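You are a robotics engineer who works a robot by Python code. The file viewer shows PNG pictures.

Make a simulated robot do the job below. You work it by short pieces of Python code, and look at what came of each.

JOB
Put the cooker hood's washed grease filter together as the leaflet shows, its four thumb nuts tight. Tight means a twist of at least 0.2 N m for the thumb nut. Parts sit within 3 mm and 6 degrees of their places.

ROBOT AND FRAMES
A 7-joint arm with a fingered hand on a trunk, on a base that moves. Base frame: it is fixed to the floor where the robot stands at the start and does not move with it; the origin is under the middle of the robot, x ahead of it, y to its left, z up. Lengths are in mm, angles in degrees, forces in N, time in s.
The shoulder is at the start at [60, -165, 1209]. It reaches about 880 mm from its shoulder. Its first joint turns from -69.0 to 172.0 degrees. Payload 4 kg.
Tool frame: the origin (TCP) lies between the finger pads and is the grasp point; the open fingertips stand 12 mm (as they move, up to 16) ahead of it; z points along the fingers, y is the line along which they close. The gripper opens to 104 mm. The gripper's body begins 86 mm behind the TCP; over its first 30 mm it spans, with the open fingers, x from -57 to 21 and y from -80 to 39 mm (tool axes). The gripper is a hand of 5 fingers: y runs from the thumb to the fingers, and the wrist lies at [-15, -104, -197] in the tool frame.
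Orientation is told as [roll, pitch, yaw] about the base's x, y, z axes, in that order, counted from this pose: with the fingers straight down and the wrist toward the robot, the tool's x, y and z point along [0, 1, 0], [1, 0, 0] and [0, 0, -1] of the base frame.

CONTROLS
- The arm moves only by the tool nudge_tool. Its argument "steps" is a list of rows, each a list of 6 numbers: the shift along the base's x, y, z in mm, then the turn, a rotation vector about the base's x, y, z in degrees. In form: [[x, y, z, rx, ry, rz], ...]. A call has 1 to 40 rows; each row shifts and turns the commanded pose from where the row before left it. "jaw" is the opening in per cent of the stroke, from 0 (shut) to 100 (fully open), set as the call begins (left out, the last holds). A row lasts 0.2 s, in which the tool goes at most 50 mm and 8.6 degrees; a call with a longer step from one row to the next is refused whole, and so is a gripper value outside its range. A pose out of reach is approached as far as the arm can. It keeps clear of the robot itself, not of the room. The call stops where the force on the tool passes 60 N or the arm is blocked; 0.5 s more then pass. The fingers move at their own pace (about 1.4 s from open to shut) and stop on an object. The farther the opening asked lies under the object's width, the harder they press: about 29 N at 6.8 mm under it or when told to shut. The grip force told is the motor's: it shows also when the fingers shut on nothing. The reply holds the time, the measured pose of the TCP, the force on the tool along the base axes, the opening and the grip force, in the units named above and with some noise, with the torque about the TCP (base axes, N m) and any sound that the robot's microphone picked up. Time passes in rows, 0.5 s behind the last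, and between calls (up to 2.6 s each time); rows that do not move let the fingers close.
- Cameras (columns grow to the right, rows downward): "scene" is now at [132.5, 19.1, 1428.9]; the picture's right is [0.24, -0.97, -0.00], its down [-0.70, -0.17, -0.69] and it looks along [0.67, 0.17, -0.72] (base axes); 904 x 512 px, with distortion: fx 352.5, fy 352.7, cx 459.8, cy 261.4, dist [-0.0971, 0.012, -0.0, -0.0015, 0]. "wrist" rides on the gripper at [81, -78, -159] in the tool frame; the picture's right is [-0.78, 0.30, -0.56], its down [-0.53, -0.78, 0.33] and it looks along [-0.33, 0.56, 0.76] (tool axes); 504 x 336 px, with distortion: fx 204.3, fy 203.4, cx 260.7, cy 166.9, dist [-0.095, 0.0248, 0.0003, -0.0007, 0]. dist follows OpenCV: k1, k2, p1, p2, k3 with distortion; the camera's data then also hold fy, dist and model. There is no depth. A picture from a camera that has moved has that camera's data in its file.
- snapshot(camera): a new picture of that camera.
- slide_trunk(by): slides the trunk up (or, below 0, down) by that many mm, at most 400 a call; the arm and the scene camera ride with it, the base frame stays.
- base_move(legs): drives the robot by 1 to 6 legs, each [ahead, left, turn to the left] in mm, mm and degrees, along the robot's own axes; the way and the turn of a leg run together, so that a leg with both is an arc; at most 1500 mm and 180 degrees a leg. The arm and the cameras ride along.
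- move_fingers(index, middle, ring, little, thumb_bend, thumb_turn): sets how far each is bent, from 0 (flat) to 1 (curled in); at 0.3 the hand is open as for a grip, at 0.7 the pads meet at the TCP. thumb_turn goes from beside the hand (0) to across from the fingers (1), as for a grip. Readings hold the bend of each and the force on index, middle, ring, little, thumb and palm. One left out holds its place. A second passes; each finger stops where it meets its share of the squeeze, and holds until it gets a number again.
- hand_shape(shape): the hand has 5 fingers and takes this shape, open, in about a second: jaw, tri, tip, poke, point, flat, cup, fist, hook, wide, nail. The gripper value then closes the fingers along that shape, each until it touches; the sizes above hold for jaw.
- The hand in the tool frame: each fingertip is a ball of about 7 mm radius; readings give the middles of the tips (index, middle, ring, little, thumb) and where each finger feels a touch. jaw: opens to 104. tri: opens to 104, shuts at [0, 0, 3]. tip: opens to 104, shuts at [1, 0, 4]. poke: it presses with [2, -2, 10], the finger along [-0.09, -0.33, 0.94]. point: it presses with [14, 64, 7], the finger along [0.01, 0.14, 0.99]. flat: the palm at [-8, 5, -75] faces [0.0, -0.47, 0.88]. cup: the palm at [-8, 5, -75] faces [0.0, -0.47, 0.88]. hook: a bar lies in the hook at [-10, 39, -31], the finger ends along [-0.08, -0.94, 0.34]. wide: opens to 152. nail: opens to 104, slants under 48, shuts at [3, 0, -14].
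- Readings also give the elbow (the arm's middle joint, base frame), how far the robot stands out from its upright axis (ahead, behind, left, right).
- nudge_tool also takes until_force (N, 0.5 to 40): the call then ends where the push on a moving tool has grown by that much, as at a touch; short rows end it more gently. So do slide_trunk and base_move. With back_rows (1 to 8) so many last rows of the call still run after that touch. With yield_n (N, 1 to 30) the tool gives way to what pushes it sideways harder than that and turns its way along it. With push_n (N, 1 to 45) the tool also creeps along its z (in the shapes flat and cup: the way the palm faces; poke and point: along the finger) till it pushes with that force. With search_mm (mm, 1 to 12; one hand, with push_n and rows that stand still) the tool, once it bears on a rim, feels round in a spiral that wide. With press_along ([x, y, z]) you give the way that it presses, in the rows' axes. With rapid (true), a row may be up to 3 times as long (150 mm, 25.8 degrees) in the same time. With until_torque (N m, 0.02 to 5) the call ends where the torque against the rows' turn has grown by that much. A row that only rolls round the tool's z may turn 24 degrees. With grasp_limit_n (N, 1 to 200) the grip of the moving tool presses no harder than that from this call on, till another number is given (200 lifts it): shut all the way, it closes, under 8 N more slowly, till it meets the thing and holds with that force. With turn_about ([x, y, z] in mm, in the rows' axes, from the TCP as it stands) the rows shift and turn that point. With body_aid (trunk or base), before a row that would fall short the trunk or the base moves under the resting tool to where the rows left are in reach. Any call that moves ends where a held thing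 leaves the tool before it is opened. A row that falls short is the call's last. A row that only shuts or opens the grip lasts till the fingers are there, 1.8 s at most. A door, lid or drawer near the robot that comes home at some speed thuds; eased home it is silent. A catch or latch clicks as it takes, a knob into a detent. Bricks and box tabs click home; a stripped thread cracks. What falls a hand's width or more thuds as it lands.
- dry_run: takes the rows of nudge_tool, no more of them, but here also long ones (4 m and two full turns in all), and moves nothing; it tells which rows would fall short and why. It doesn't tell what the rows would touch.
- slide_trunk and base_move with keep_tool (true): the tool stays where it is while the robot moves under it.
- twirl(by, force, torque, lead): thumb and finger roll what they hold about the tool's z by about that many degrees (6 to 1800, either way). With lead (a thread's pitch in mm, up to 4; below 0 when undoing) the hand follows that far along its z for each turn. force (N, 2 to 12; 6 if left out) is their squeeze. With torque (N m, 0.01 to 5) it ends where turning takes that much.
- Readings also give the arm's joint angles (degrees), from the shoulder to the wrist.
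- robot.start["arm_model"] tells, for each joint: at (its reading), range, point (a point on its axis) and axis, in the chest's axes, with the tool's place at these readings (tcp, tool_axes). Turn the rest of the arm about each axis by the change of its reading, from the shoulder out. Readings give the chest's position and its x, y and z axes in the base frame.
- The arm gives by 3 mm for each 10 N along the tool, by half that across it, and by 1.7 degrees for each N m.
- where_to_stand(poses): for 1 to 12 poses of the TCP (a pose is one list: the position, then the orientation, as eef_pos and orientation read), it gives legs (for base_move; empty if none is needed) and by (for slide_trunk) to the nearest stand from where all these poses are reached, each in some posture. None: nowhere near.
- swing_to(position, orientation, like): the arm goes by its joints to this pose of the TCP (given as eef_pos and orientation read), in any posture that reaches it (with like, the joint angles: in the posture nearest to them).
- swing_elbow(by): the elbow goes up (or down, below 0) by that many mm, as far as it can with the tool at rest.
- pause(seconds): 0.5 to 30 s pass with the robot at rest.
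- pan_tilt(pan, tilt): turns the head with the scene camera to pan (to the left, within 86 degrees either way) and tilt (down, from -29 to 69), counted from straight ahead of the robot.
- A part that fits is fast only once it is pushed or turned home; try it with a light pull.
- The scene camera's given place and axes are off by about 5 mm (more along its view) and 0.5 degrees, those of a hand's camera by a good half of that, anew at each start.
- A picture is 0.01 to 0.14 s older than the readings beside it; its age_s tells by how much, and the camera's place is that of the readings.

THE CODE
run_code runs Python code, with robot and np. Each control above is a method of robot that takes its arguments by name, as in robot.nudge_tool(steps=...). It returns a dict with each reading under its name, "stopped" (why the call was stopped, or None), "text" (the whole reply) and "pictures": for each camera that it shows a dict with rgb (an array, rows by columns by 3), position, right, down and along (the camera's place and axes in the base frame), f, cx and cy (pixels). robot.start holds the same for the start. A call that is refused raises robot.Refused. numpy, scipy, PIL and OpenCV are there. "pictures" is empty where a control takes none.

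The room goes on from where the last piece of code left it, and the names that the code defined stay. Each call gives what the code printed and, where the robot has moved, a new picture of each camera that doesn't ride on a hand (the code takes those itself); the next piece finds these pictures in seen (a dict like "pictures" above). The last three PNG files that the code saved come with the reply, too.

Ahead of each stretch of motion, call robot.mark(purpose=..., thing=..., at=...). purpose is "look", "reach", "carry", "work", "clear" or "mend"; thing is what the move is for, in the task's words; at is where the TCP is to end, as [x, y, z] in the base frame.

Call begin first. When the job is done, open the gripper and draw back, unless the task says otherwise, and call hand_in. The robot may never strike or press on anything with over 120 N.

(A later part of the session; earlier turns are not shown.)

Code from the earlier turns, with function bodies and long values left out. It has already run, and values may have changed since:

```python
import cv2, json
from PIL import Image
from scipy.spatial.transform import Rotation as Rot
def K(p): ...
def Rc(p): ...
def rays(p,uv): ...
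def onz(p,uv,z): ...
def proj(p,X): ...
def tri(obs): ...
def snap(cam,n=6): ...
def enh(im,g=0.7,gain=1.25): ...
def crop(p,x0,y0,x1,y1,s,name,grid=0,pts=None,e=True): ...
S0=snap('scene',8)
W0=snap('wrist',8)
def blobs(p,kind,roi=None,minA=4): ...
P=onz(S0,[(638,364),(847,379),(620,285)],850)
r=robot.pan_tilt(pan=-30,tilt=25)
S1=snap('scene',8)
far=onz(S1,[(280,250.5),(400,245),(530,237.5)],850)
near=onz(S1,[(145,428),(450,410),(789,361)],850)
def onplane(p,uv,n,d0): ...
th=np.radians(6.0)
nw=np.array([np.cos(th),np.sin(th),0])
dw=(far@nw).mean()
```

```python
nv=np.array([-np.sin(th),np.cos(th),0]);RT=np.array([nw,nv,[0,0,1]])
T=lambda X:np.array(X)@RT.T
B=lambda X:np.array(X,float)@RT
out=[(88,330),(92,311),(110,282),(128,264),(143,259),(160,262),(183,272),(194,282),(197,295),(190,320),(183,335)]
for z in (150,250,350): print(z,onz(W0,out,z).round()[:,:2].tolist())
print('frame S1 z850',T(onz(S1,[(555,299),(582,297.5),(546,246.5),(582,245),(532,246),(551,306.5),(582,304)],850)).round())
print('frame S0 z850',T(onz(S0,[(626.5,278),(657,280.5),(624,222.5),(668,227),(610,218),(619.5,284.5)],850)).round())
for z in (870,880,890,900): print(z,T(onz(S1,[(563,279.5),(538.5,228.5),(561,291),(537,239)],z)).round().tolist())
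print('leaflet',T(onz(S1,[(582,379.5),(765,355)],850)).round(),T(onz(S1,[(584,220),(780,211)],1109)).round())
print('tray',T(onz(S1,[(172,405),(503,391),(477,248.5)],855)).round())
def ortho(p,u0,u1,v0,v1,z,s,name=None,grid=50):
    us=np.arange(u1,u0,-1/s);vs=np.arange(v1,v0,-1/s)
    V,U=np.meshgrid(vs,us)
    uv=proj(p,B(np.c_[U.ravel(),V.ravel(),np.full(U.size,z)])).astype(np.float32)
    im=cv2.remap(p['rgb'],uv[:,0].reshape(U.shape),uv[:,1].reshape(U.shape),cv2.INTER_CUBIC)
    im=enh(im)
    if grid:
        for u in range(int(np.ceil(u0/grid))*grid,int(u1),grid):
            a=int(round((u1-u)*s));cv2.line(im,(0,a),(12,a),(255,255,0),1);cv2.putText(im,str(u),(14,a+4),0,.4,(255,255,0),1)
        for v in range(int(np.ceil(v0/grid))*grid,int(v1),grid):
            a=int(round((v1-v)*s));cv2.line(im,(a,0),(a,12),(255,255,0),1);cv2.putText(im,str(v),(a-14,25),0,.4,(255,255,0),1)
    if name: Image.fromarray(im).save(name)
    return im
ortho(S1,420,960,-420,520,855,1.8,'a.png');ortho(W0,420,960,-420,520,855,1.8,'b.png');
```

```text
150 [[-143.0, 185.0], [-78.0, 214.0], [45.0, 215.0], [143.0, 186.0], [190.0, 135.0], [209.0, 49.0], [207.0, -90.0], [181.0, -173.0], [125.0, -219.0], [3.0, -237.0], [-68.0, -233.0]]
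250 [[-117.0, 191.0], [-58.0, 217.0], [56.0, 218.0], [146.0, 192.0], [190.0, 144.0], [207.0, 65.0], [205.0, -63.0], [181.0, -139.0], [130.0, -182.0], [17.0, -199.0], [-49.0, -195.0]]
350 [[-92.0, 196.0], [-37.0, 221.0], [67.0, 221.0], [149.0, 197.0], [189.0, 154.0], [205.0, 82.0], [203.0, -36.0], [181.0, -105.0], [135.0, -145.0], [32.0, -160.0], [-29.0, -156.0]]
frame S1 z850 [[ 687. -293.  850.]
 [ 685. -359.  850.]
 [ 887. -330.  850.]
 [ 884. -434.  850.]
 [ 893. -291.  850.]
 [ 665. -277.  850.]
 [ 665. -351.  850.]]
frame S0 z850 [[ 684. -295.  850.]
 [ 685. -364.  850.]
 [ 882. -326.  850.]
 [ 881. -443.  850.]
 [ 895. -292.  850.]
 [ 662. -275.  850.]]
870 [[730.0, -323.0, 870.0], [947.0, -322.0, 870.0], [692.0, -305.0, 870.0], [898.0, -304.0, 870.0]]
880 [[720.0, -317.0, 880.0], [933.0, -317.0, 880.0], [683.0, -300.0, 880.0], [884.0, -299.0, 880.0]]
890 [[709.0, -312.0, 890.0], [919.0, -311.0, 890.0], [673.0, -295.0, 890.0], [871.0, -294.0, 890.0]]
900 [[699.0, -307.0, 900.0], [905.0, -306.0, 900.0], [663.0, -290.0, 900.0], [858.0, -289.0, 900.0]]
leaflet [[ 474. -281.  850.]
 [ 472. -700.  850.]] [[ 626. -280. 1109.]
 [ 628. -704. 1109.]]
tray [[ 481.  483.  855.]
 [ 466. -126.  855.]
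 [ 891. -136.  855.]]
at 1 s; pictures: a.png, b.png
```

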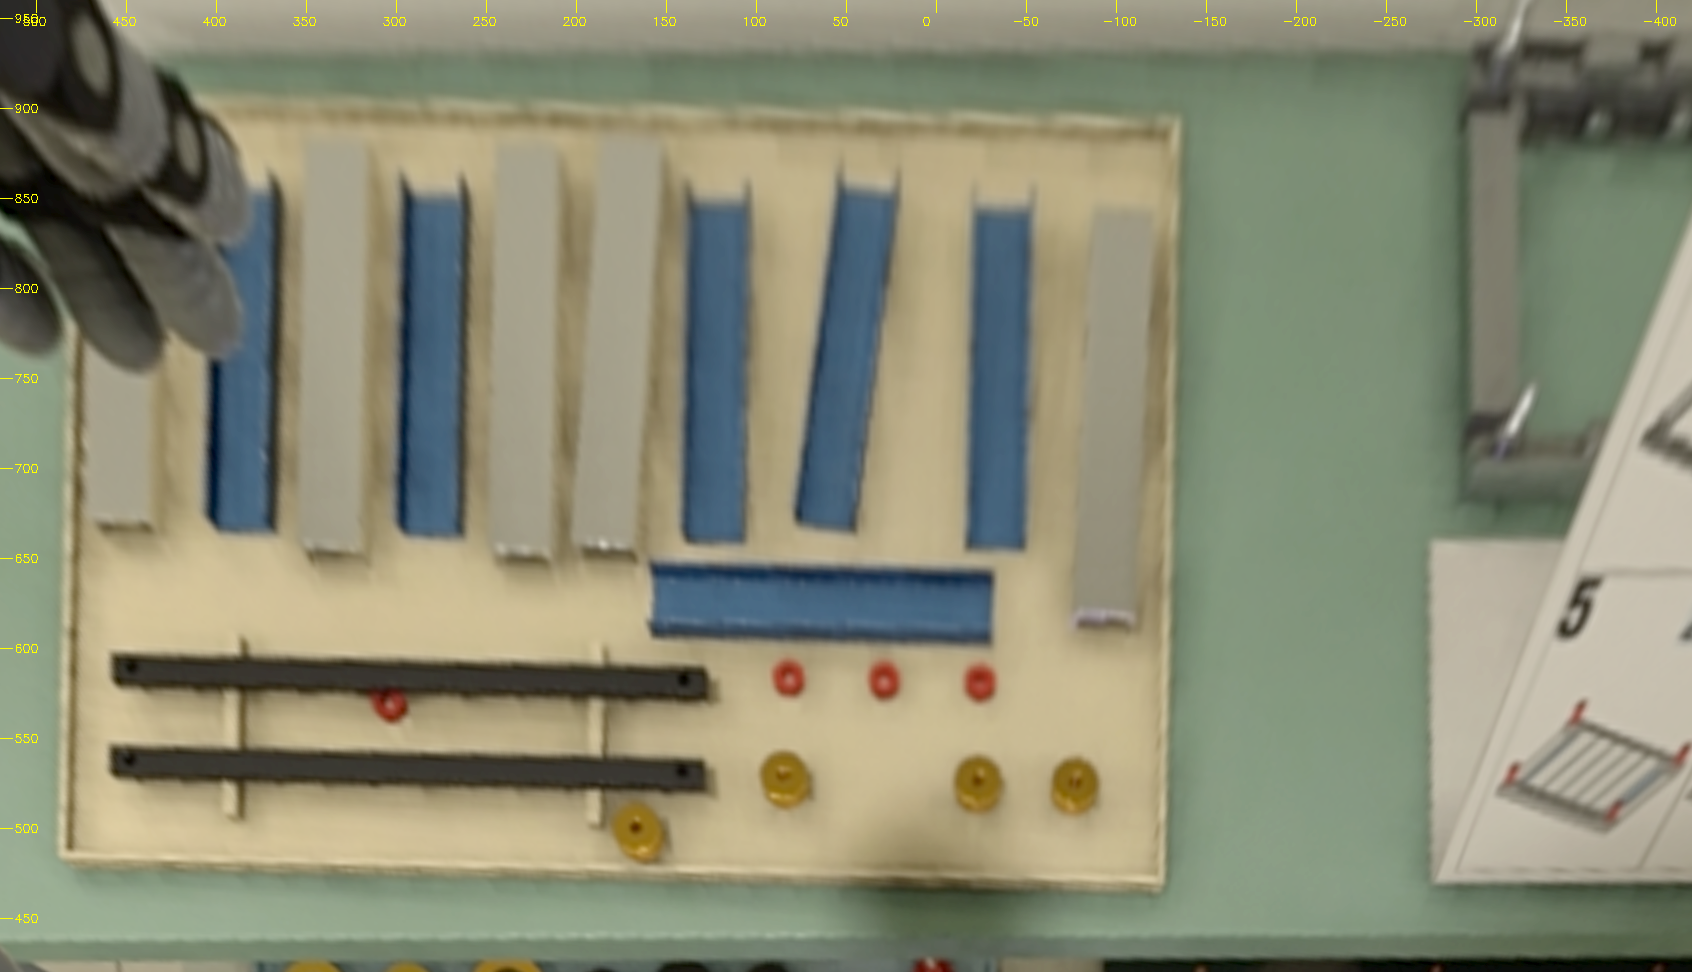

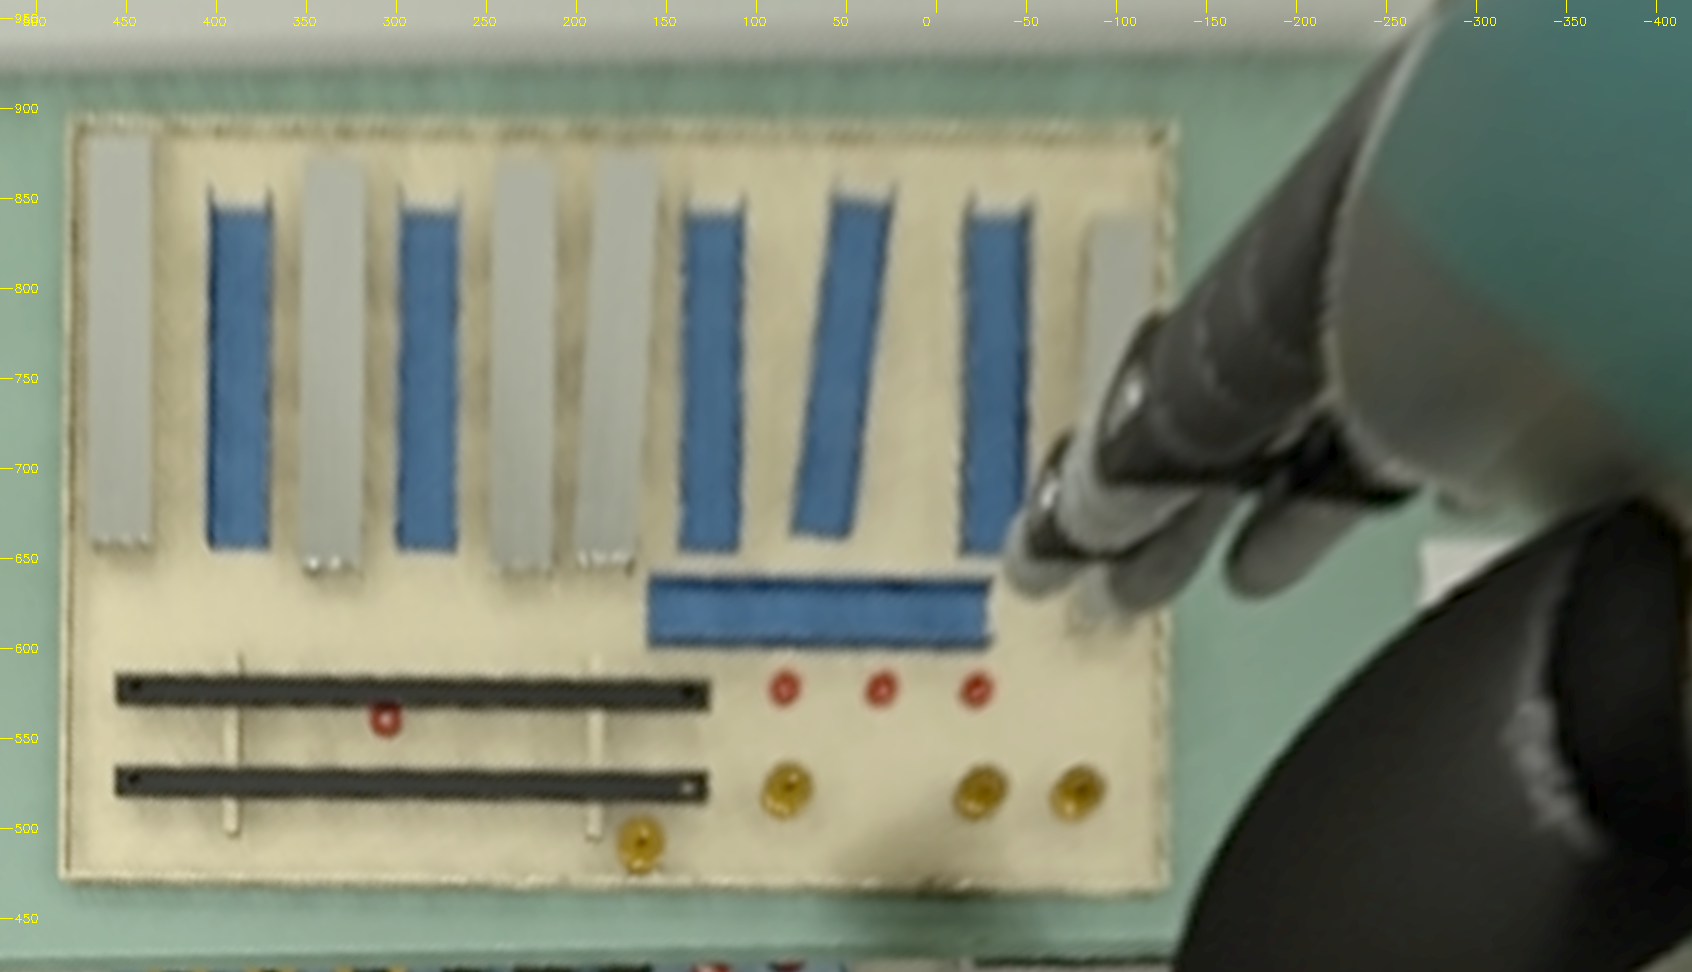

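```python
AM=robot.start['arm_model']
q0=np.array(AM['at']);QR=np.array(AM['range']);PT=np.array(AM['point']);AX=np.array(AM['axis']);AX/=np.linalg.norm(AX,axis=1)[:,None]
TCP0=np.array(AM['tcp']);TA0=np.array(AM['tool_axes']).T
def rod(a,t):
    Kx=np.array([[0,-a[2],a[1]],[a[2],0,-a[0]],[-a[1],a[0],0]]);return np.eye(3)+np.sin(t)*Kx+(1-np.cos(t))*Kx@Kx
def fk(q):
    R=np.eye(3);t=np.zeros(3);P=[];A=[]
    for i in range(7):
        P.append(R@PT[i]+t);A.append(R@AX[i])
        Ri=rod(AX[i],np.radians(q[i]-q0[i]));t=R@(PT[i]-Ri@PT[i])+t;R=R@Ri
    return R@TCP0+t,R@TA0,np.array(P),np.array(A)
R0=np.array([[0,1,0],[1,0,0],[0,0,-1.]]).T
def ori2R(o): return Rot.from_euler('xyz',o,degrees=True).as_matrix()@R0
def R2ori(R): return Rot.from_matrix(R@R0.T).as_euler('xyz',degrees=True)
def Rz(a): return Rot.from_euler('z',a,degrees=True).as_matrix()
def ik(p,R,q,it=60):
    q=np.array(q,float)
    for k in range(it):
        x,Rr,P,A=fk(q)
        e=np.r_[p-x,200*Rot.from_matrix(R@Rr.T).as_rotvec()]
        if np.linalg.norm(e)<.2: return q,True
        J=np.r_[np.cross(A,x-P).T,200*A.T]
        dq=J.T@np.linalg.solve(J@J.T+100*np.eye(6),e)
        dq*=min(1,.4/np.abs(dq).max())
        q=np.clip(q+np.degrees(dq),QR[:,0],QR[:,1])
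    return q,False
x,R_,P,A=fk(np.zeros(7));print(x.round(),R_.round(2),P.round(),A.round(2))
print(robot.dry_run(steps=[[200,-100,-150,0,0,0]])['text'])
poses=[list(B([802,-352,870]))+[0,0,96],list(B([802,-562,870]))+[0,0,96],list(B([750,-35,870]))+[0,0,96],list(B([750,120,870]))+[0,0,96]]
print(robot.where_to_stand(poses=poses)['text'])
crop(S1,600,0,904,512,2,'a.png',grid=50)
print(tri([(S1,(673,33)),(W0,(459,105))]))
crop(S1,650,0,700,50,12,'b.png',grid=10);crop(W0,445,85,490,120,14,'c.png',grid=10)
```

```text
[  24. -150. -880.] [[-0.   0.8 -0.6]
 [ 1.  -0.  -0. ]
 [-0.  -0.6 -0.8]] [[  58.  -94.    0.]
 [  58. -165.   -0.]
 [  58. -164. -102.]
 [  79. -165. -340.]
 [  59. -165. -442.]
 [  59. -165. -660.]
 [  59. -165. -715.]] [[ 0. -1.  0.]
 [-1.  0. -0.]
 [ 0. -0. -1.]
 [ 0. -1.  0.]
 [ 0. -0. -1.]
 [-0. -1.  0.]
 [ 0. -0. -1.]]
every row is in reach
fingertips at the last pose, as now bent (base frame): [[516.0, 82.0, 1110.0], [517.0, 65.0, 1109.0], [517.0, 48.0, 1113.0], [515.0, 33.0, 1132.0], [399.0, 76.0, 1111.0]]
legs: [[225.0, -375.0, 0.0], [0.0, 0.0, 60.0]]
by: -100.0
(array([1024.58377504, -472.66819524, 1372.30635357]), [array([ 0.17, -1.02]), array([-0.6 ,  0.33])])
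at 1 s; pictures: scene, a.png, b.png, c.png
```

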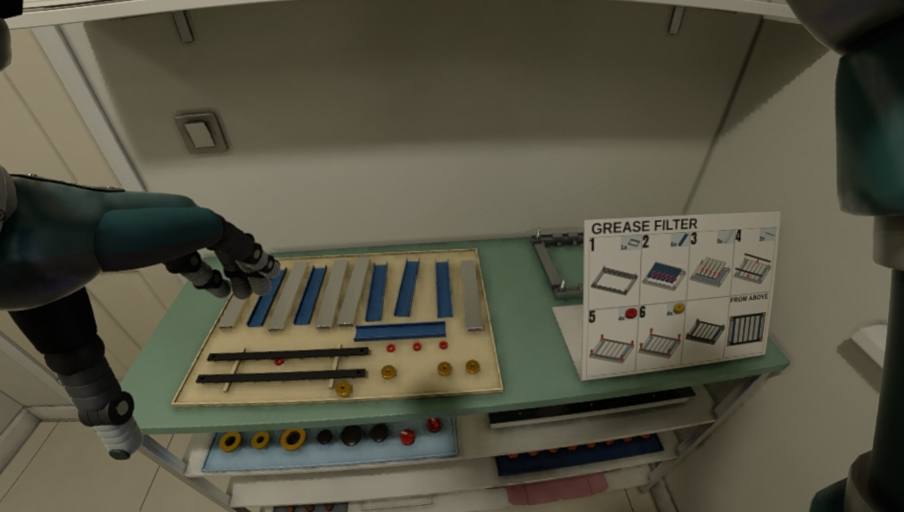

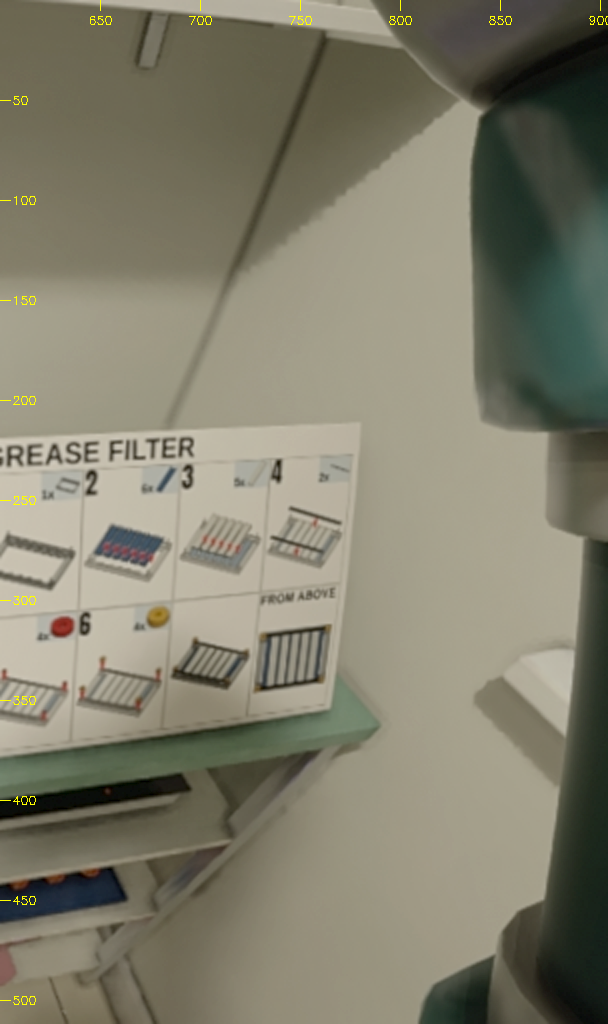

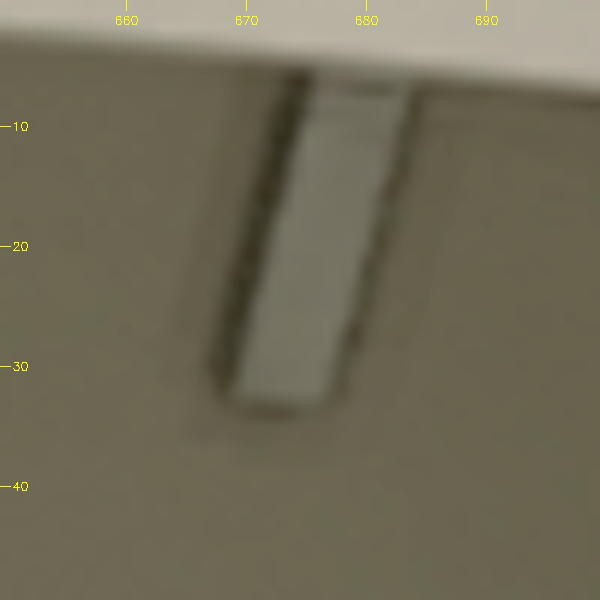

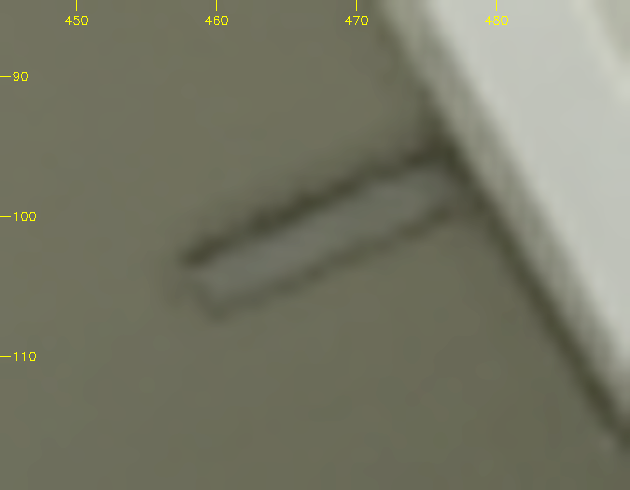

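```python
RT3=RT  # base->table
def Rtab(psi,tilt=(0,0,0)): # tool axes in table frame
    return Rot.from_rotvec(np.radians(tilt)).as_matrix()@Rz(psi)@R0
LA=np.array([473,-702,850.]);LE1=np.array([154,0,259.]);LE2=np.array([0,422,0.])
WALL=965;SHELF_U=560
def obst(X):
    d=X-LA;a=np.clip(d@LE1/(LE1@LE1),0,1);b=np.clip(d@LE2/(LE2@LE2),0,1)
    dl=np.linalg.norm(d-a[:,None]*LE1-b[:,None]*LE2,axis=1)
    dwall=np.minimum(WALL-X[:,0],X[:,1]+780)
    ds=np.hypot(np.maximum(SHELF_U-X[:,0],0),np.maximum(np.abs(X[:,2]-1445)-20,0))
    return dl,dwall,ds
HB=np.array([[x,y,z] for x in(-44,10) for y in(-50,38) for z in(-110,-70,-35)],float)
def body(q):
    x,R,P,A=fk(q);pts=[];rad=[]
    for a,b,r in((P[1],P[3],58),(P[3],P[5],50),(P[5],P[5]+A[6]*120,46)):
        for t in np.linspace(0,1,8): pts.append(a+(b-a)*t);rad.append(r)
    pts.append(x+R@np.array([81,-78,-159.]));rad.append(30)
    for h in HB: pts.append(x+R@h);rad.append(14)
    return np.array(pts),np.array(rad),P
def clear(q,st):
    u,v,h,z=st;pts,rad,P=body(q);X=pts@Rz(h).T+[u,v,z]
    return [float((d-rad).min()) for d in obst(X)]
SH=fk(np.zeros(7))[2][1]
def aik(p,R,n=36):
    # all IK solutions over the elbow swivel (chest frame)
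    xz,Rzr,Pz,Az=fk(np.zeros(7));wt=Rzr.T@(Pz[5]-xz);W=p+R@wt;d=W-SH;L=np.linalg.norm(d)
    e=Pz[3]-Pz[1];f=Pz[5]-Pz[3];e[1]=0;f[1]=0;l1=np.linalg.norm(e);l2=np.linalg.norm(f)
    if L>l1+l2-1 or L<200: return []
    q4=np.pi-np.arccos((l1*l1+l2*l2-L*L)/(2*l1*l2))+np.arctan2(e[0],-e[2])+np.arctan2(-f[0],-f[2])
    R4=rod(np.array([0,-1.,0]),q4);w0=e+R4@f;w0/=np.linalg.norm(w0);y0=np.array([0,1.,0]);F0=np.c_[w0,y0,np.cross(w0,y0)]
    d=d/L;a=np.cross([0,0,1.],d);a/=np.linalg.norm(a);b=np.cross(d,a);out=[]
    for s in np.arange(n)*2*np.pi/n:
        y=a*np.cos(s)+b*np.sin(s);R3=np.c_[d,y,np.cross(d,y)]@F0.T
        e3=Rot.from_matrix(R3).as_euler('YXZ',degrees=True)
        Rw=(R3@R4).T@R@Rzr.T;ew=Rot.from_matrix(Rw).as_euler('ZYZ',degrees=True)
        w=lambda x:(x+180)%360-180
        for s3 in (-e3,np.array([w(-e3[0]+180),w(180+e3[1]),w(-e3[2]+180)])):
            for sw in (-ew,np.array([w(-ew[0]+180),ew[1],w(-ew[2]+180)])):
                q=np.r_[s3,np.degrees(q4),sw]
                if np.all(q>=QR[:,0]) and np.all(q<=QR[:,1]): out.append(q)
    return out
ss=aik(TCP0,TA0,72);print(len(ss));q=min(ss,key=lambda q:np.abs(q-q0).sum());print(q.round(1),fk(q)[0].round(1),TCP0)
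def sols(t,st,n=36):
    p,R=t;u,v,h,z=st
    return aik(Rz(-h)@(np.array(p,float)-[u,v,z]),Rz(-h)@R,n)
def marg(q): return float(np.minimum(q-QR[:,0],QR[:,1]-q).min())
def best(t,st):
    ss=sols(t,st)
    if not ss: return None
    sc=[min(min(clear(q,st)),2.5*marg(q)) for q in ss];i=int(np.argmax(sc));return sc[i],ss[i]
tg={'cL+':([802,-352,872],Rtab(90)),'cR+':([802,-562,872],Rtab(90)),'cL-':([802,-352,872],Rtab(-90)),'cR-':([802,-562,872],Rtab(-90)),
't0+':([750,-100,862],Rtab(90)),'t1+':([750,230,862],Rtab(90)),'t2+':([770,452,862],Rtab(90)),'t0-':([750,-100,862],Rtab(-90)),'t1-':([750,230,862],Rtab(-90)),
'barN':([700,-457,885],Rtab(180)),'barF':([905,-457,885],Rtab(0)),'NL':([700,-307,900],Rtab(120)),'NR':([700,-607,900],Rtab(120)),'FL':([905,-307,900],Rtab(20)),'FR':([905,-607,900],Rtab(20))}
import time;t0=time.time()
print(list(tg))
for h in (0,30,60):
  for v in (-400,-250,-100):
    for z in (1209,1330):
        st=(185,v,h,z);res=[best(t,st) for t in tg.values()]
        print(st,[None if r is None else int(r[0]) for r in res])
print(time.time()-t0)
```

```text
22
[144.6  -0.5 -77.8 107.7 -69.5  95.6 -68.9] [256.  176.2  54.4] [256.1 176.4  54. ]
['cL+', 'cR+', 'cL-', 'cR-', 't0+', 't1+', 't2+', 't0-', 't1-', 'barN', 'barF', 'NL', 'NR', 'FL', 'FR']
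(185, -400, 0, 1209) [23, 23, -6, 20, -34, None, None, None, None, 30, 7, 31, 23, -5, -4]
(185, -400, 0, 1330) [30, 30, None, 31, None, None, None, None, None, 34, 7, 31, 30, -5, -4]
(185, -250, 0, 1209) [16, 4, 19, 14, 15, None, None, None, None, 25, 7, 27, 26, -5, -4]
(185, -250, 0, 1330) [29, None, 29, 27, 15, None, None, None, None, 36, 7, 31, 27, -5, None]
(185, -100, 0, 1209) [15, None, 18, 17, 17, None, None, 51, None, 27, 7, 23, None, -4, None]
(185, -100, 0, 1330) [8, None, 31, 25, 24, None, None, 45, None, 30, 7, 31, None, -4, None]
(185, -400, 30, 1209) [36, 52, 47, 33, 35, None, None, None, None, 33, 7, 31, 32, -4, -4]
(185, -400, 30, 1330) [64, 56, 51, 51, 38, None, None, None, None, 64, 7, 31, 33, -4, -5]
(185, -250, 30, 1209) [48, 48, 37, 44, 37, None, None, 45, None, 51, 8, 31, 32, -4, -4]
(185, -250, 30, 1330) [54, 39, 51, 44, 47, None, None, 55, None, 55, 7, 31, 33, -4, -4]
(185, -100, 30, 1209) [51, None, 51, 51, 34, 83, None, 45, None, 59, 8, 31, None, -4, None]
(185, -100, 30, 1330) [48, None, 51, 49, 39, 97, None, 60, None, 53, 7, 31, None, -4, None]
(185, -400, 60, 1209) [65, 64, 49, 51, 41, None, None, 36, None, 69, 7, 31, 33, -4, -4]
(185, -400, 60, 1330) [53, 34, 51, 43, 65, None, None, 58, None, 49, 7, 31, 33, -4, -4]
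(185, -250, 60, 1209) [73, 58, 52, 51, 60, 85, None, 36, None, 74, 8, 31, 33, -4, -4]
(185, -250, 60, 1330) [40, 43, 52, 40, 63, 89, None, 68, None, 47, 8, 31, 33, -4, -4]
(185, -100, 60, 1209) [77, None, 51, 51, 63, 84, 28, 68, 35, 74, 8, 31, None, -4, None]
(185, -100, 60, 1330) [60, None, 52, 16, 47, 110, None, 66, 37, 38, 8, 32, None, -4, None]
13.435817003250122
at 1 s; pictures: none, as the robot has not moved
```

```python
np.set_printoptions(suppress=True,linewidth=200)
def show(t,st,n=24):
    for q in sols(t,st,n):
        P=fk(q)[2];E=Rz(st[2])@P[3]+[st[0],st[1],st[3]]
        print(q.round(),'elbow',E.round(),'clr',np.round(clear(q,st)),'m',round(marg(q)))
st=(170,-200,55,1209)
for k,t in {'pickB5':([750,-35,862],Rtab(90)),'pickB2':([750,282,862],Rtab(90)),'cL':tg['cL+'],'cR':tg['cR+'],'hov':([800,-400,960],Rtab(90)),'barN':tg['barN'],'barF':tg['barF']}.items():
    print(k);show(t,st)
```

```text
. 1088.] clr [-37. 100. 218.] m 17
[-49.  55.  76.  76. -80.  98. 103.] elbow [ 502. -520. 1088.] clr [-37. 100. 218.] m 17
[ 131.  125. -104.   76.  100.  -98.  -77.] elbow [ 502. -520. 1089.] clr [-37. 100. 218.] m 17
[ 131.  125. -104.   76.  -80.   98.  103.] elbow [ 502. -520. 1089.] clr [-37. 100. 218.] m 17
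[ -34.   53.   76.   76.   88. -107.  -76.] elbow [ 513. -492. 1050.] clr [-41. 100. 218.] m 8
[-34.  53.  76.  76. -92. 107. 104.] elbow [ 513. -492. 1050.] clr [-41. 100. 218.] m 8
[ 146.  127. -104.   76.   88. -107.  -76.] elbow [ 513. -492. 1050.] clr [-41. 100. 218.] m 8
[ 146.  127. -104.   76.  -92.  107.  104.] elbow [ 513. -492. 1050.] clr [-41. 100. 218.] m 8
barN
[  65.   34.  102.   83. -103. -105.  112.] elbow [ 647. -162. 1092.] clr [ 28. 110. 223.] m 10
[ 65.  34. 102.  83.  77. 105. -68.] elbow [ 647. -162. 1092.] clr [ 28. 110. 223.] m 10
[  77.   36.  107.   83. -114.  -95.  115.] elbow [ 661. -161. 1143.] clr [ 36. 110. 198.] m 20
[ 77.  36. 107.  83.  66.  95. -65.] elbow [ 661. -161. 1143.] clr [ 36. 110. 198.] m 20
[  88.   39.  112.   83. -125.  -86.  120.] elbow [ 670. -172. 1194.] clr [ 52. 110. 168.] m 29
[ 88.  39. 112.  83.  55.  86. -60.] elbow [ 670. -172. 1194.] clr [ 52. 110. 168.] m 29
[ 100.   43.  115.   83. -137.  -79.  127.] elbow [ 673. -196. 1242.] clr [ 71. 110. 125.] m 27
[100.  43. 115.  83.  43.  79. -53.] elbow [ 673. -196. 1242.] clr [ 72. 110. 125.] m 32
[ 112.   47.  118.   83. -150.  -73.  135.] elbow [ 670. -230. 1283.] clr [ 75. 110.  84.] m 14
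[112.  47. 118.  83.  30.  73. -45.] elbow [ 670. -230. 1283.] clr [ 75. 110.  84.] m 29
[125.  52. 120.  83.  16.  69. -35.] elbow [ 661. -272. 1314.] clr [ 74. 110.  53.] m 27
[-55. 128. -60.  83.  16.  69. -35.] elbow [ 661. -272. 1314.] clr [ 75. 110.  53.] m 11
[140.  57. 119.  83.   1.  67. -24.] elbow [ 647. -319. 1334.] clr [ 74. 110.  33.] m 28
[-40. 123. -61.  83.   1.  67. -24.] elbow [ 647. -319. 1334.] clr [ 74. 110.  33.] m 24
[156.  61. 116.  83. -14.  68. -13.] elbow [ 628. -368. 1341.] clr [ 74. 110.  26.] m 14
[-24. 119. -64.  83. -14.  68. -13.] elbow [ 628. -368. 1340.] clr [ 74. 110.  27.] m 28
[ -4. 115. -70.  83. -29.  72.  -3.] elbow [ 606. -416. 1333.] clr [ 73. 110.  34.] m 32
[ 20. 112. -80.  83. -42.  78.   6.] elbow [ 583. -459. 1314.] clr [ 60. 110.  53.] m 35
[  46.  112.  -93.   83.  126.  -86. -168.] elbow [ 559. -495. 1282.] clr [ 44. 111.  85.] m 4
[ 46. 112. -93.  83. -54.  86.  12.] elbow [ 559. -495. 1282.] clr [ 44. 110.  85.] m 29
[  71.  113. -105.   83.  115.  -95. -162.] elbow [ 537. -521. 1241.] clr [ 19. 111. 127.] m 10
[  71.  113. -105.   83.  -65.   95.   18.] elbow [ 537. -521. 1241.] clr [ 19. 111. 127.] m 20
[  93.  116. -113.   83.  104. -104. -159.] elbow [ 518. -535. 1194.] clr [-10. 111. 177.] m 11
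[  93.  116. -113.   83.  -76.  104.   21.] elbow [ 518. -535. 1194.] clr [-10. 111. 177.] m 11
[ 112.  120. -118.   83.   94. -114. -157.] elbow [ 504. -537. 1143.] clr [-40. 111. 225.] m 1
[ 112.  120. -118.   83.  -86.  114.   23.] elbow [ 504. -537. 1143.] clr [-40. 111. 225.] m 1
barF
[  7.  37.  79.  80.  15. -84. -23.] elbow [ 538. -343.  951.] clr [-54.   8. 252.] m 31
[ 18.  35.  84.  80.   5. -86. -33.] elbow [ 562. -298.  957.] clr [-37.   8. 252.] m 29
[ 30.  35.  89.  80.  -5. -86. -43.] elbow [ 587. -257.  977.] clr [-30.   8. 252.] m 29
[ 41.  35.  94.  80. -16. -84. -53.] elbow [ 612. -224. 1007.] clr [ -4.   8. 248.] m 31
[ 53.  36.  99.  80. -26. -80. -62.] elbow [ 634. -200. 1047.] clr [ 16.   8. 238.] m 35
[ 53.  36.  99.  80. 154.  80. 118.] elbow [ 634. -200. 1047.] clr [ 16.   8. 238.] m 10
[ 64.  38. 104.  80. -35. -75. -71.] elbow [ 653. -187. 1093.] clr [ 22.   8. 221.] m 40
[ 64.  38. 104.  80. 145.  75. 109.] elbow [ 653. -187. 1093.] clr [ 22.   8. 221.] m 19
[ 76.  40. 108.  80. -44. -69. -79.] elbow [ 667. -186. 1143.] clr [ 31.   8. 198.] m 39
[ 76.  40. 108.  80. 136.  69. 101.] elbow [ 667. -186. 1143.] clr [ 31.   8. 198.] m 28
[ 88.  44. 112.  80. -52. -61. -86.] elbow [ 675. -198. 1193.] clr [ 49.   8. 169.] m 35
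[ 88.  44. 112.  80. 128.  61.  94.] elbow [ 675. -198. 1193.] clr [ 49.   8. 169.] m 35
[100.  47. 115.  80. -60. -53. -93.] elbow [ 676. -221. 1239.] clr [ 71.   8. 128.] m 32
[100.  47. 115.  80. 120.  53.  87.] elbow [ 676. -221. 1239.] clr [ 71.   8. 128.] m 32
[113.  51. 116.  80. -67. -44. -99.] elbow [ 671. -253. 1279.] clr [82.  8. 88.] m 31
[113.  51. 116.  80. 113.  44.  81.] elbow [ 671. -253. 1279.] clr [82.  8. 88.] m 31
[ 127.   56.  117.   80.  -74.  -35. -104.] elbow [ 660. -294. 1310.] clr [84.  8. 57.] m 30
[127.  56. 117.  80. 106.  35.  76.] elbow [ 660. -294. 1310.] clr [84.  8. 57.] m 30
[ -53.  124.  -63.   80.  -74.  -35. -104.] elbow [ 660. -294. 1309.] clr [84.  8. 58.] m 13
[-53. 124. -63.  80. 106.  35.  76.] elbow [ 660. -294. 1309.] clr [84.  8. 58.] m 13
[ 143.   60.  115.   80.  -82.  -25. -108.] elbow [ 643. -339. 1329.] clr [83.  8. 38.] m 27
[143.  60. 115.  80.  98.  25.  72.] elbow [ 643. -339. 1329.] clr [83.  8. 38.] m 27
[ -37.  120.  -65.   80.  -82.  -25. -108.] elbow [ 643. -339. 1329.] clr [83.  8. 38.] m 27
[-37. 120. -65.  80.  98.  25.  72.] elbow [ 643. -339. 1329.] clr [83.  8. 38.] m 27
[ 162.   63.  110.   80.  -92.  -15. -109.] elbow [ 622. -385. 1335.] clr [78.  8. 32.] m 8
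[162.  63. 110.  80.  88.  15.  71.] elbow [ 622. -385. 1335.] clr [78.  8. 32.] m 8
[ -18.  117.  -70.   80.  -92.  -15. -109.] elbow [ 622. -385. 1335.] clr [77.  8. 32.] m 30
[-18. 117. -70.  80.  88.  15.  71.] elbow [ 622. -385. 1335.] clr [77.  8. 32.] m 30
[   3.  114.  -77.   80. -117.   -6.  -95.] elbow [ 599. -431. 1328.] clr [68.  8. 39.] m 33
[  3. 114. -77.  80.  63.   6.  85.] elbow [ 599. -431. 1328.] clr [68.  8. 39.] m 33
[ 27. 113. -87.  80. 115.  -6.  22.] elbow [ 573. -472. 1309.] clr [54.  8. 58.] m 34
[  27.  113.  -87.   80.  -65.    6. -158.] elbow [ 573. -472. 1309.] clr [54.  8. 58.] m 14
[ 51. 113. -98.  80.  92. -16.  34.] elbow [ 549. -505. 1279.] clr [38.  8. 89.] m 34
[  51.  113.  -98.   80.  -88.   16. -146.] elbow [ 549. -505. 1279.] clr [38.  8. 89.] m 26
[  74.  115. -107.   80.   82.  -26.   32.] elbow [ 526. -529. 1239.] clr [ 15.   8. 131.] m 32
[  74.  115. -107.   80.  -98.   26. -148.] elbow [ 526. -529. 1239.] clr [ 15.   8. 131.] m 24
[  93.  118. -113.   80.   74.  -35.   28.] elbow [ 507. -542. 1192.] clr [-13.   8. 180.] m 29
[  93.  118. -113.   80. -106.   35. -152.] elbow [ 507. -542. 1192.] clr [-13.   8. 180.] m 20
[ 110.  122. -116.   80.   67.  -45.   23.] elbow [ 493. -542. 1143.] clr [-42.   8. 228.] m 25
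[ 110.  122. -116.   80. -113.   45. -157.] elbow [ 493. -542. 1143.] clr [-42.   8. 228.] m 15
[-55.  53.  63.  80.  59. -54.  17.] elbow [ 485. -531. 1093.] clr [-45.   8. 249.] m 11
[ -55.   53.   63.   80. -121.   54. -163.] elbow [ 485. -531. 1093.] clr [-45.   8. 249.] m 9
[ 125.  127. -117.   80.   59.  -54.   17.] elbow [ 485. -531. 1093.] clr [-45.   8. 249.] m 20
[ 125.  127. -117.   80. -121.   54. -163.] elbow [ 485. -531. 1093.] clr [-45.   8. 249.] m 9
[-41.  49.  64.  80.  52. -62.  11.] elbow [ 484. -508. 1046.] clr [-32.   8. 252.] m 25
[ -41.   49.   64.   80. -128.   62. -169.] elbow [ 484. -508. 1046.] clr [-32.   8. 252.] m 3
[ 139.  131. -116.   80.   52.  -62.   11.] elbow [ 484. -508. 1047.] clr [-32.   8. 252.] m 16
[ 139.  131. -116.   80. -128.   62. -169.] elbow [ 484. -508. 1047.] clr [-32.   8. 252.] m 3
[-29.  45.  67.  80.  44. -69.   3.] elbow [ 489. -475. 1007.] clr [-49.   8. 252.] m 37
[ 151.  135. -113.   80.   44.  -69.    3.] elbow [ 489. -475. 1007.] clr [-49.   8. 252.] m 12
[-17.  42.  70.  80.  35. -75.  -5.] elbow [ 500. -435.  976.] clr [-38.   8. 252.] m 40
[ 163.  138. -110.   80.   35.  -75.   -5.] elbow [ 500. -435.  976.] clr [-38.   8. 252.] m 7
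[ -5.  39.  74.  80.  25. -80. -14.] elbow [ 517. -390.  957.] clr [-41.   8. 252.] m 35
[  -5.   39.   74.   80. -155.   80.  166.] elbow [ 517. -390.  957.] clr [-41.   8. 252.] m 6
at 1 s; pictures: none, as the robot has not moved
```

```python
def ext(t,st,n=72):
    return [q for q in sols(t,st,n) if q[1]<88 and q[2]>0 and q[5]>0]
def elb(q,st): return Rz(st[2])@fk(q)[2][3]+[st[0],st[1],st[3]]
def summ(t,st,f=ext):
    ss=f(t,st)
    if not ss: return 'none'
    sc=[min(min(clear(q,st)[0],clear(q,st)[2]),2.5*marg(q)) for q in ss];i=int(np.argmax(sc));q=ss[i]
    ok=[elb(x,st)[2] for x,s in zip(ss,sc) if s>25]
    return f"{int(sc[i])} q{q.round().astype(int).tolist()} E{elb(q,st).round().astype(int).tolist()} okz {(int(min(ok)),int(max(ok))) if ok else None}"
tt={'B5':([750,-35,862],Rtab(90)),'B3':([750,122,862],Rtab(90)),'B2':([750,282,862],Rtab(90)),'B6':([622,63,862],Rtab(0)),'nut':([520,-25,860],Rtab(60)),'cL':tg['cL+'],'cR':tg['cR+'],'NR':tg['NR'],'FR':tg['FR']}
for st in [(170,-200,55,1209),(170,-200,70,1209),(170,-200,60,1280)]:
    print(st)
    for k,t in tt.items(): print('  ',k,summ(t,st))
```

```text
(170, -200, 55, 1209)
   B5 57 q[97, 1, 124, 98, 114, 82, 39] E[551, 17, 1242] okz (1110, 1300)
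   B3 50 q[30, 19, 12, 82, -142, 90, 135] E[532, -168, 940] okz (937, 1255)
   B2 37 q[91, -7, 132, 48, 101, 54, 90] E[509, 48, 1204] okz (1020, 1211)
   B6 35 q[10, -9, 2, 118, 142, 99, -143] E[341, -152, 882] okz (881, 881)
   nut none
   cL 68 q[105, 50, 120, 77, 84, 87, 23] E[676, -235, 1255] okz (1184, 1320)
   cR -31 q[-64, 69, 48, 26, -46, 93, 59] E[552, -505, 1151] okz None
   NR 33 q[142, 83, 84, 45, 48, 101, -4] E[623, -433, 1226] okz (1212, 1232)
   FR 45 q[151, 83, 89, 38, 76, 58, 87] E[622, -433, 1228] okz (1195, 1227)
(170, -200, 70, 1209)
   B5 66 q[95, 19, 119, 101, 115, 88, 34] E[570, 53, 1226] okz (1129, 1336)
   B3 67 q[93, 4, 120, 89, 121, 78, 55] E[499, 102, 1219] okz (922, 1290)
   B2 65 q[39, 29, 4, 62, -138, 76, 143] E[571, -68, 992] okz (983, 1237)
   B6 39 q[6, -7, 20, 125, 144, 99, -147] E[330, -136, 875] okz (871, 879)
   nut none
   cL 80 q[133, 71, 99, 73, 73, 83, 23] E[676, -249, 1270] okz (1181, 1287)
   cR none
   NR none
   FR none
(170, -200, 60, 1280)
   B5 66 q[81, 4, 120, 92, 128, 89, 41] E[545, 34, 1216] okz (964, 1292)
   B3 55 q[22, 19, 19, 78, -142, 82, 129] E[513, -169, 993] okz (989, 1277)
   B2 52 q[81, -2, 124, 43, 113, 53, 87] E[512, 56, 1214] okz (1070, 1228)
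   B6 43 q[2, -4, 5, 113, 147, 91, -134] E[340, -191, 942] okz (940, 948)
   nut none
   cL 45 q[77, 53, 129, 69, 103, 95, 23] E[677, -213, 1225] okz (1184, 1329)
   cR none
   NR -5 q[-65, 56, 55, 28, -68, 105, 27] E[518, -510, 1196] okz None
   FR 16 q[-56, 71, 2, 14, 3, 53, 102] E[579, -463, 1202] okz None
at 1 s; pictures: none, as the robot has not moved
```

```python
def cls(q): return ('N' if q[2]<0 else 'E')+('x' if q[1]>90 else '')+('+' if q[5]>0 else '-')
def score(q,st):
    c=clear(q,st);return min(c[0],c[2],3*marg(q),(q[3]-15)*3,(abs(q[5])-5)*4,abs(q[1]-90)*5)
def byc(t,st):
    d={}
    for q in sols(t,st,30):
        if marg(q)<8: continue
        s=score(q,st);k=cls(q)
        if s>d.get(k,(-99,))[0]: d[k]=(s,q)
    return d
t0=time.time();RES={}
for psi,vs in ((90,(-330,-250,-170)),(-90,(-220,-130,-40))):
    ts=[([802,-352,872],Rtab(psi)),([802,-562,872],Rtab(psi)),([750,-35,862],Rtab(psi)),([750,122,862],Rtab(psi))]
    out=[]
    for v in vs:
        for h in (15,30,45,60,75):
            for z in (1209,1300,1390):
                st=(175,v,h,z);ds=[byc(t,st) for t in ts]
                for k in ('N+','N-','E+','E-','Nx+','Nx-'):
                    s=[int(d.get(k,(-99,))[0]) for d in ds];out.append((min(s),min(s[:3]),st,k,s))
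    out.sort(key=lambda x:-x[0]);print(psi)
    for o in out[:6]: print(o)
    out.sort(key=lambda x:-x[1]);print()
    for o in out[:6]: print(o)
print(time.time()-t0)
```

```text
90
(53, 53, (175, -330, 60, 1209), 'E-', [53, 59, 55, 72])
(44, 55, (175, -330, 60, 1209), 'E+', [75, 77, 55, 44])
(37, 37, (175, -250, 60, 1209), 'E+', [84, 37, 68, 45])
(37, 37, (175, -250, 60, 1209), 'E-', [51, 37, 68, 63])
(35, 35, (175, -330, 45, 1300), 'E-', [52, 52, 35, 36])
(35, 35, (175, -250, 30, 1300), 'E-', [55, 35, 36, 35])

(44, 55, (175, -330, 60, 1209), 'E+', [75, 77, 55, 44])
(53, 53, (175, -330, 60, 1209), 'E-', [53, 59, 55, 72])
(-99, 52, (175, -330, 45, 1390), 'N+', [52, 54, 53, -99])
(24, 50, (175, -330, 60, 1390), 'N+', [51, 50, 52, 24])
(24, 48, (175, -330, 60, 1390), 'N-', [48, 50, 52, 24])
(37, 37, (175, -250, 60, 1209), 'E+', [84, 37, 68, 45])
-90
(67, 67, (175, -220, 75, 1209), 'E+', [102, 67, 70, 71])
(65, 65, (175, -220, 75, 1209), 'E-', [102, 67, 65, 70])
(42, 50, (175, -130, 60, 1300), 'E+', [98, 50, 51, 42])
(42, 50, (175, -130, 60, 1300), 'E-', [98, 50, 51, 42])
(41, 41, (175, -130, 75, 1209), 'E+', [89, 41, 81, 70])
(41, 41, (175, -130, 75, 1209), 'E-', [108, 41, 81, 62])

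(67, 67, (175, -220, 75, 1209), 'E+', [102, 67, 70, 71])
(65, 65, (175, -220, 75, 1209), 'E-', [102, 67, 65, 70])
(42, 50, (175, -130, 60, 1300), 'E+', [98, 50, 51, 42])
(42, 50, (175, -130, 60, 1300), 'E-', [98, 50, 51, 42])
(35, 49, (175, -40, 60, 1209), 'E+', [89, 49, 63, 35])
(-99, 45, (175, -130, 45, 1390), 'N+', [49, 45, 63, -99])
16.281257390975952
at 1 s; pictures: none, as the robot has not moved
```

```python
def bestc(t,st,ks=('E+','E-')):
    d=byc(t,st);return ' | '.join(f"{k} {int(d[k][0])} {d[k][1].round().astype(int).tolist()} E{elb(d[k][1],st).round().astype(int).tolist()}" for k in ks if k in d)
st=(175,-220,75,1209)
for k,t in {'cL':([802,-352,872],Rtab(-90)),'cR':([802,-562,872],Rtab(-90)),'hov':([790,-400,960],Rtab(-90)),'B5':([750,-35,862],Rtab(-90)),'B3':([750,122,862],Rtab(-90)),'B2':([750,282,862],Rtab(-90)),'B6':([622,63,862],Rtab(0)),'B6b':([622,63,862],Rtab(180)),
 'bar':([560,290,880],Rtab(0)),'barb':([560,290,880],Rtab(180)),'barN':tg['barN'],'barF':tg['barF'],'nut0':([520,-25,860],Rtab(0)),'nut-90':([520,-25,860],Rtab(-90)),'nut90':([520,-25,860],Rtab(90)),
 'NL':([700,-307,900],Rtab(-110)),'NR':([700,-607,900],Rtab(-120)),'NR+':([700,-607,900],Rtab(120)),'FL':([905,-307,900],Rtab(-20)),'FR':([905,-607,900],Rtab(-20))}.items():
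    print(k,bestc(t,st))
```

```text
cL E+ 102 [81, 32, 112, 98, 74, 45, -135] E[611, 6, 1159] | E- 102 [81, 32, 112, 98, -106, -45, 45] E[611, 6, 1159]
cR E+ 67 [108, 70, 106, 82, 54, 25, -144] E[689, -200, 1234] | E- 67 [108, 70, 106, 82, -126, -25, 36] E[689, -200, 1234]
hov E+ 88 [102, 39, 100, 104, 62, 39, -143] E[633, -25, 1258] | E- 94 [102, 39, 100, 104, -118, -39, 37] E[633, -25, 1258]
B5 E+ 70 [96, 3, 124, 89, 38, 56, -77] E[469, 111, 1235] | E- 65 [89, -1, 115, 89, -130, -62, 95] E[448, 119, 1195]
B3 E+ 71 [90, 3, 123, 57, 35, 79, -58] E[470, 112, 1200] | E- 70 [85, 0, 113, 57, -134, -83, 117] E[456, 115, 1174]
B2 
B6 E+ 44 [8, -8, 25, 125, 142, 98, -147] E[326, -134, 877] | E- 44 [8, -8, 25, 125, -38, -98, 33] E[326, -134, 877]
B6b E+ 66 [96, 1, 124, 90, 75, 93, -10] E[460, 115, 1235]
bar E+ 41 [34, -9, 7, 86, 132, 101, -124] E[351, 4, 941] | E- 41 [34, -9, 7, 86, -48, -101, 56] E[351, 4, 941]
barb E+ 52 [90, -4, 122, 50, 88, 98, 31] E[429, 125, 1201] | E- 52 [90, -4, 122, 50, -92, -98, -149] E[429, 125, 1201]
barN E+ 74 [109, 68, 105, 81, 41, 77, -56] E[688, -187, 1240] | E- 74 [109, 68, 105, 81, -139, -77, 124] E[688, -187, 1240]
barF E+ 83 [136, 73, 88, 78, 112, 48, 81] E[683, -238, 1268] | E- 82 [136, 73, 88, 78, -68, -48, -99] E[683, -238, 1268]
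nut0 
nut-90 
nut90 
NL E+ 52 [45, 12, 92, 115, 95, 96, -123] E[499, -6, 977] | E- 52 [45, 12, 92, 115, -85, -96, 57] E[499, -6, 977]
NR E+ 50 [126, 74, 86, 87, 39, 35, -116] E[685, -234, 1254] | E- 50 [126, 74, 86, 87, -141, -35, 64] E[685, -234, 1254]
NR+ 
FL E+ 99 [105, 44, 110, 96, 122, 36, 110] E[650, -56, 1263] | E- 99 [105, 44, 110, 96, -58, -36, -70] E[650, -56, 1263]
FR E- -36 [-41, 40, 114, 56, 30, -69, -8] E[530, -430, 1027]
at 1 s; pictures: none, as the robot has not moved
```

```python
SHELF_U=640
def bycN(t,st):
    b=(-99,None);
    for q in sols(t,st,40):
        if q[2]<0 and q[1]<90 and marg(q)>8:
            s=score(q,st)
            if s>b[0]: b=(s,q)
    return b
for psi,vs in ((90,(-380,-320,-260,-200)),(-90,(-240,-180,-120,-60))):
    ts=[([802,-352,872],Rtab(psi)),([802,-562,872],Rtab(psi)),([750,-35,862],Rtab(psi))]
    out=[]
    for v in vs:
        for h in (15,25,35,45,55):
            for z in (1260,1310,1360,1405):
                st=(180,v,h,z);ds=[bycN(t,st) for t in ts];s=[int(d[0]) for d in ds];out.append((min(s),min(s[:2]),st,s,ds))
    for key in (0,1):
        out.sort(key=lambda x:-x[key]);print(psi,key)
        for o in out[:3]: print(o[2],o[3],[(d[1].round().astype(int).tolist(),elb(d[1],o[2]).round().astype(int).tolist()) for d in o[4] if d[1] is not None])
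```

```text
90 0
(180, -380, 55, 1405) [68, 66, 56] [([6, 72, -47, 65, -36, 34, 85], [625, -588, 1290]), ([-20, 75, -39, 45, -4, 55, 51], [604, -629, 1306]), ([62, 40, -109, 51, -36, 19, 116], [653, -351, 1273])]
(180, -320, 45, 1360) [67, 53, 54] [([51, 76, -97, 70, -24, 36, 80], [621, -572, 1296]), ([54, 79, -128, 46, 16, 61, 44], [611, -589, 1303]), ([71, 41, -116, 64, 133, -19, -54], [663, -364, 1265])]
(180, -320, 35, 1360) [66, 53, 52] [([69, 63, -116, 66, -22, 36, 81], [619, -575, 1292]), ([59, 72, -118, 45, -4, 59, 55], [586, -624, 1288]), ([76, 24, -128, 55, -23, 20, 110], [643, -345, 1273])]
90 1
(180, -380, 55, 1405) [68, 66, 56] [([6, 72, -47, 65, -36, 34, 85], [625, -588, 1290]), ([-20, 75, -39, 45, -4, 55, 51], [604, -629, 1306]), ([62, 40, -109, 51, -36, 19, 116], [653, -351, 1273])]
(180, -380, 45, 1405) [68, 64, 48] [([42, 66, -84, 62, -34, 34, 87], [626, -593, 1288]), ([29, 74, -89, 46, -2, 53, 53], [604, -644, 1308]), ([68, 24, -124, 40, -15, 23, 104], [628, -335, 1273])]
(180, -380, 35, 1405) [64, 65, 10] [([57, 54, -102, 57, -32, 35, 87], [621, -592, 1284]), ([55, 64, -117, 44, -1, 53, 55], [599, -652, 1305]), ([65, 4, -137, 19, -1, 33, 99], [575, -316, 1248])]
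-90 0
(180, -120, 55, 1405) [56, 54, 79] [([-16, 76, -32, 72, 61, -68, 147], [612, -361, 1313]), ([-25, 77, -49, 45, 91, -39, 120], [603, -376, 1319]), ([53, 51, -95, 68, -109, 87, -10], [659, -164, 1267])]
(180, -240, 55, 1405) [63, 52, 83] [([24, 72, -67, 73, -118, 78, -25], [641, -422, 1295]), ([-36, 76, -17, 65, 64, -59, 139], [596, -505, 1323]), ([64, 30, -113, 43, -92, 84, -16], [628, -152, 1266])]
(180, -180, 35, 1405) [57, 52, 57] [([65, 55, -117, 66, 71, -72, 152], [630, -392, 1309]), ([59, 69, -121, 57, 75, -53, 134], [593, -471, 1325]), ([66, 10, -120, 34, -92, 85, -23], [595, -141, 1257])]
-90 1
(180, -120, 55, 1405) [56, 54, 79] [([-16, 76, -32, 72, 61, -68, 147], [612, -361, 1313]), ([-25, 77, -49, 45, 91, -39, 120], [603, -376, 1319]), ([53, 51, -95, 68, -109, 87, -10], [659, -164, 1267])]
(180, -240, 35, 1405) [59, 54, -99] [([62, 49, -109, 64, -112, 79, -26], [632, -422, 1290]), ([58, 67, -114, 62, -111, 61, -39], [598, -523, 1320])]
(180, -240, 55, 1405) [63, 52, 83] [([24, 72, -67, 73, -118, 78, -25], [641, -422, 1295]), ([-36, 76, -17, 65, 64, -59, 139], [596, -505, 1323]), ([64, 30, -113, 43, -92, 84, -16], [628, -152, 1266])]
at 1 s; pictures: none, as the robot has not moved
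```

```python
LAST={}
def keep(r):
    global LAST
    if 'eef_pos' in r: LAST=r
    return r
def stand(r=None):
    r=r or LAST;c=T(r['chest position']);a=np.array(r['chest axes'])[0]
    return (c[0],c[1],np.degrees(np.arctan2(a[1],a[0]))-6,c[2])
def poseT(r=None):
    r=r or LAST;return T(r['eef_pos']),RT@ori2R(r['orientation'])
def psi_of(R): return np.degrees(np.arctan2(R[1,1],R[0,1]))
def rep(r,full=False):
    keep(r);p,R=poseT(r);st=stand(r);q=np.array(r['joint angles'])
    s=f"t{r['t']} P{p.round(1).tolist()} psi{psi_of(R):.1f} z{R[:,2].round(3).tolist()} F{T(r['contact_force']).round(1).tolist()} M{T(r['ft_torque']).round(2).tolist()} gap{r['finger_gap']} gf{r['finger_force']} ff{r['finger forces']}"
    s+=f"\n   q{q.round().astype(int).tolist()} E{T(r['elbow']).round().astype(int).tolist()} st{np.round(st,1).tolist()} clr{np.round(clear(q,st)).tolist()}"
    if r['stopped']: s+=f"\n   STOP {r['stopped']}"
    ex=[l for l in r['text'].split('\n') if l.split(':')[0] not in KNOWN]
    if ex: s+='\n   '+' / '.join(ex)
    if full: s+=f"\n   tips{r['fingertips']} bend{r['bend']}"
    print(s);return r
KNOWN={l.split(':')[0] for l in robot.start['text'].split('\n')}
def drive(u,v,h,**kw):
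    x,y,hd=LAST['robot x, y, heading'];d=Rz(-hd)[:2,:2]@(B([u,v,0])[:2]-[x,y]);a=np.radians(h+6-hd)
    if abs(a)>1e-3: d=np.linalg.solve(np.array([[np.sin(a),np.cos(a)-1],[1-np.cos(a),np.sin(a)]])/a,d)
    return rep(robot.base_move(legs=[[float(d[0]),float(d[1]),float(np.degrees(a))]],**kw))
keep(robot.start)
robot.mark(purpose="reach",thing="first blue channel",at=B([750,-35,862]).tolist())
rep(robot.slide_trunk(by=180,keep_tool=True))
r=drive(172,-210,55)
print(r['robot x, y, heading'],r['stands out'],r['chest position'])
```

```text
t4.4 P[276.2, 147.8, 1260.9] psi-6.0 z[0.0, 0.0, -1.0] F[-0.3, 0.0, -0.3] M[-0.01, -0.03, 0.02] gap103.6 gf0.0 ff[0.0, 0.0, 0.0, 0.0, 0.0, 0.0]
   q[137, -12, -94, 124, -85, 79, -45] E[276, -108, 1629] st[1.9, -0.8, -6.0, 1389.8] clr[517.0, 552.0, 316.0]
t7.6 P[179.9, 101.9, 1263.4] psi53.6 z[-0.001, -0.001, -1.0] F[-1.3, -0.6, 0.0] M[-0.02, 0.03, -0.03] gap103.6 gf0.1 ff[0.0, 0.1, 0.1, 0.0, 0.0, 0.1]
   q[138, -12, -94, 124, -85, 79, -46] E[398, -27, 1631] st[168.0, -209.0, 53.6, 1389.4] clr[347.0, 462.0, 219.0]
[187.6, -197.0, 59.7] [365.0, 240.0, 240.0, 240.0] [188.9, -190.3, 1389.4]
at 8 s; pictures: scene
```

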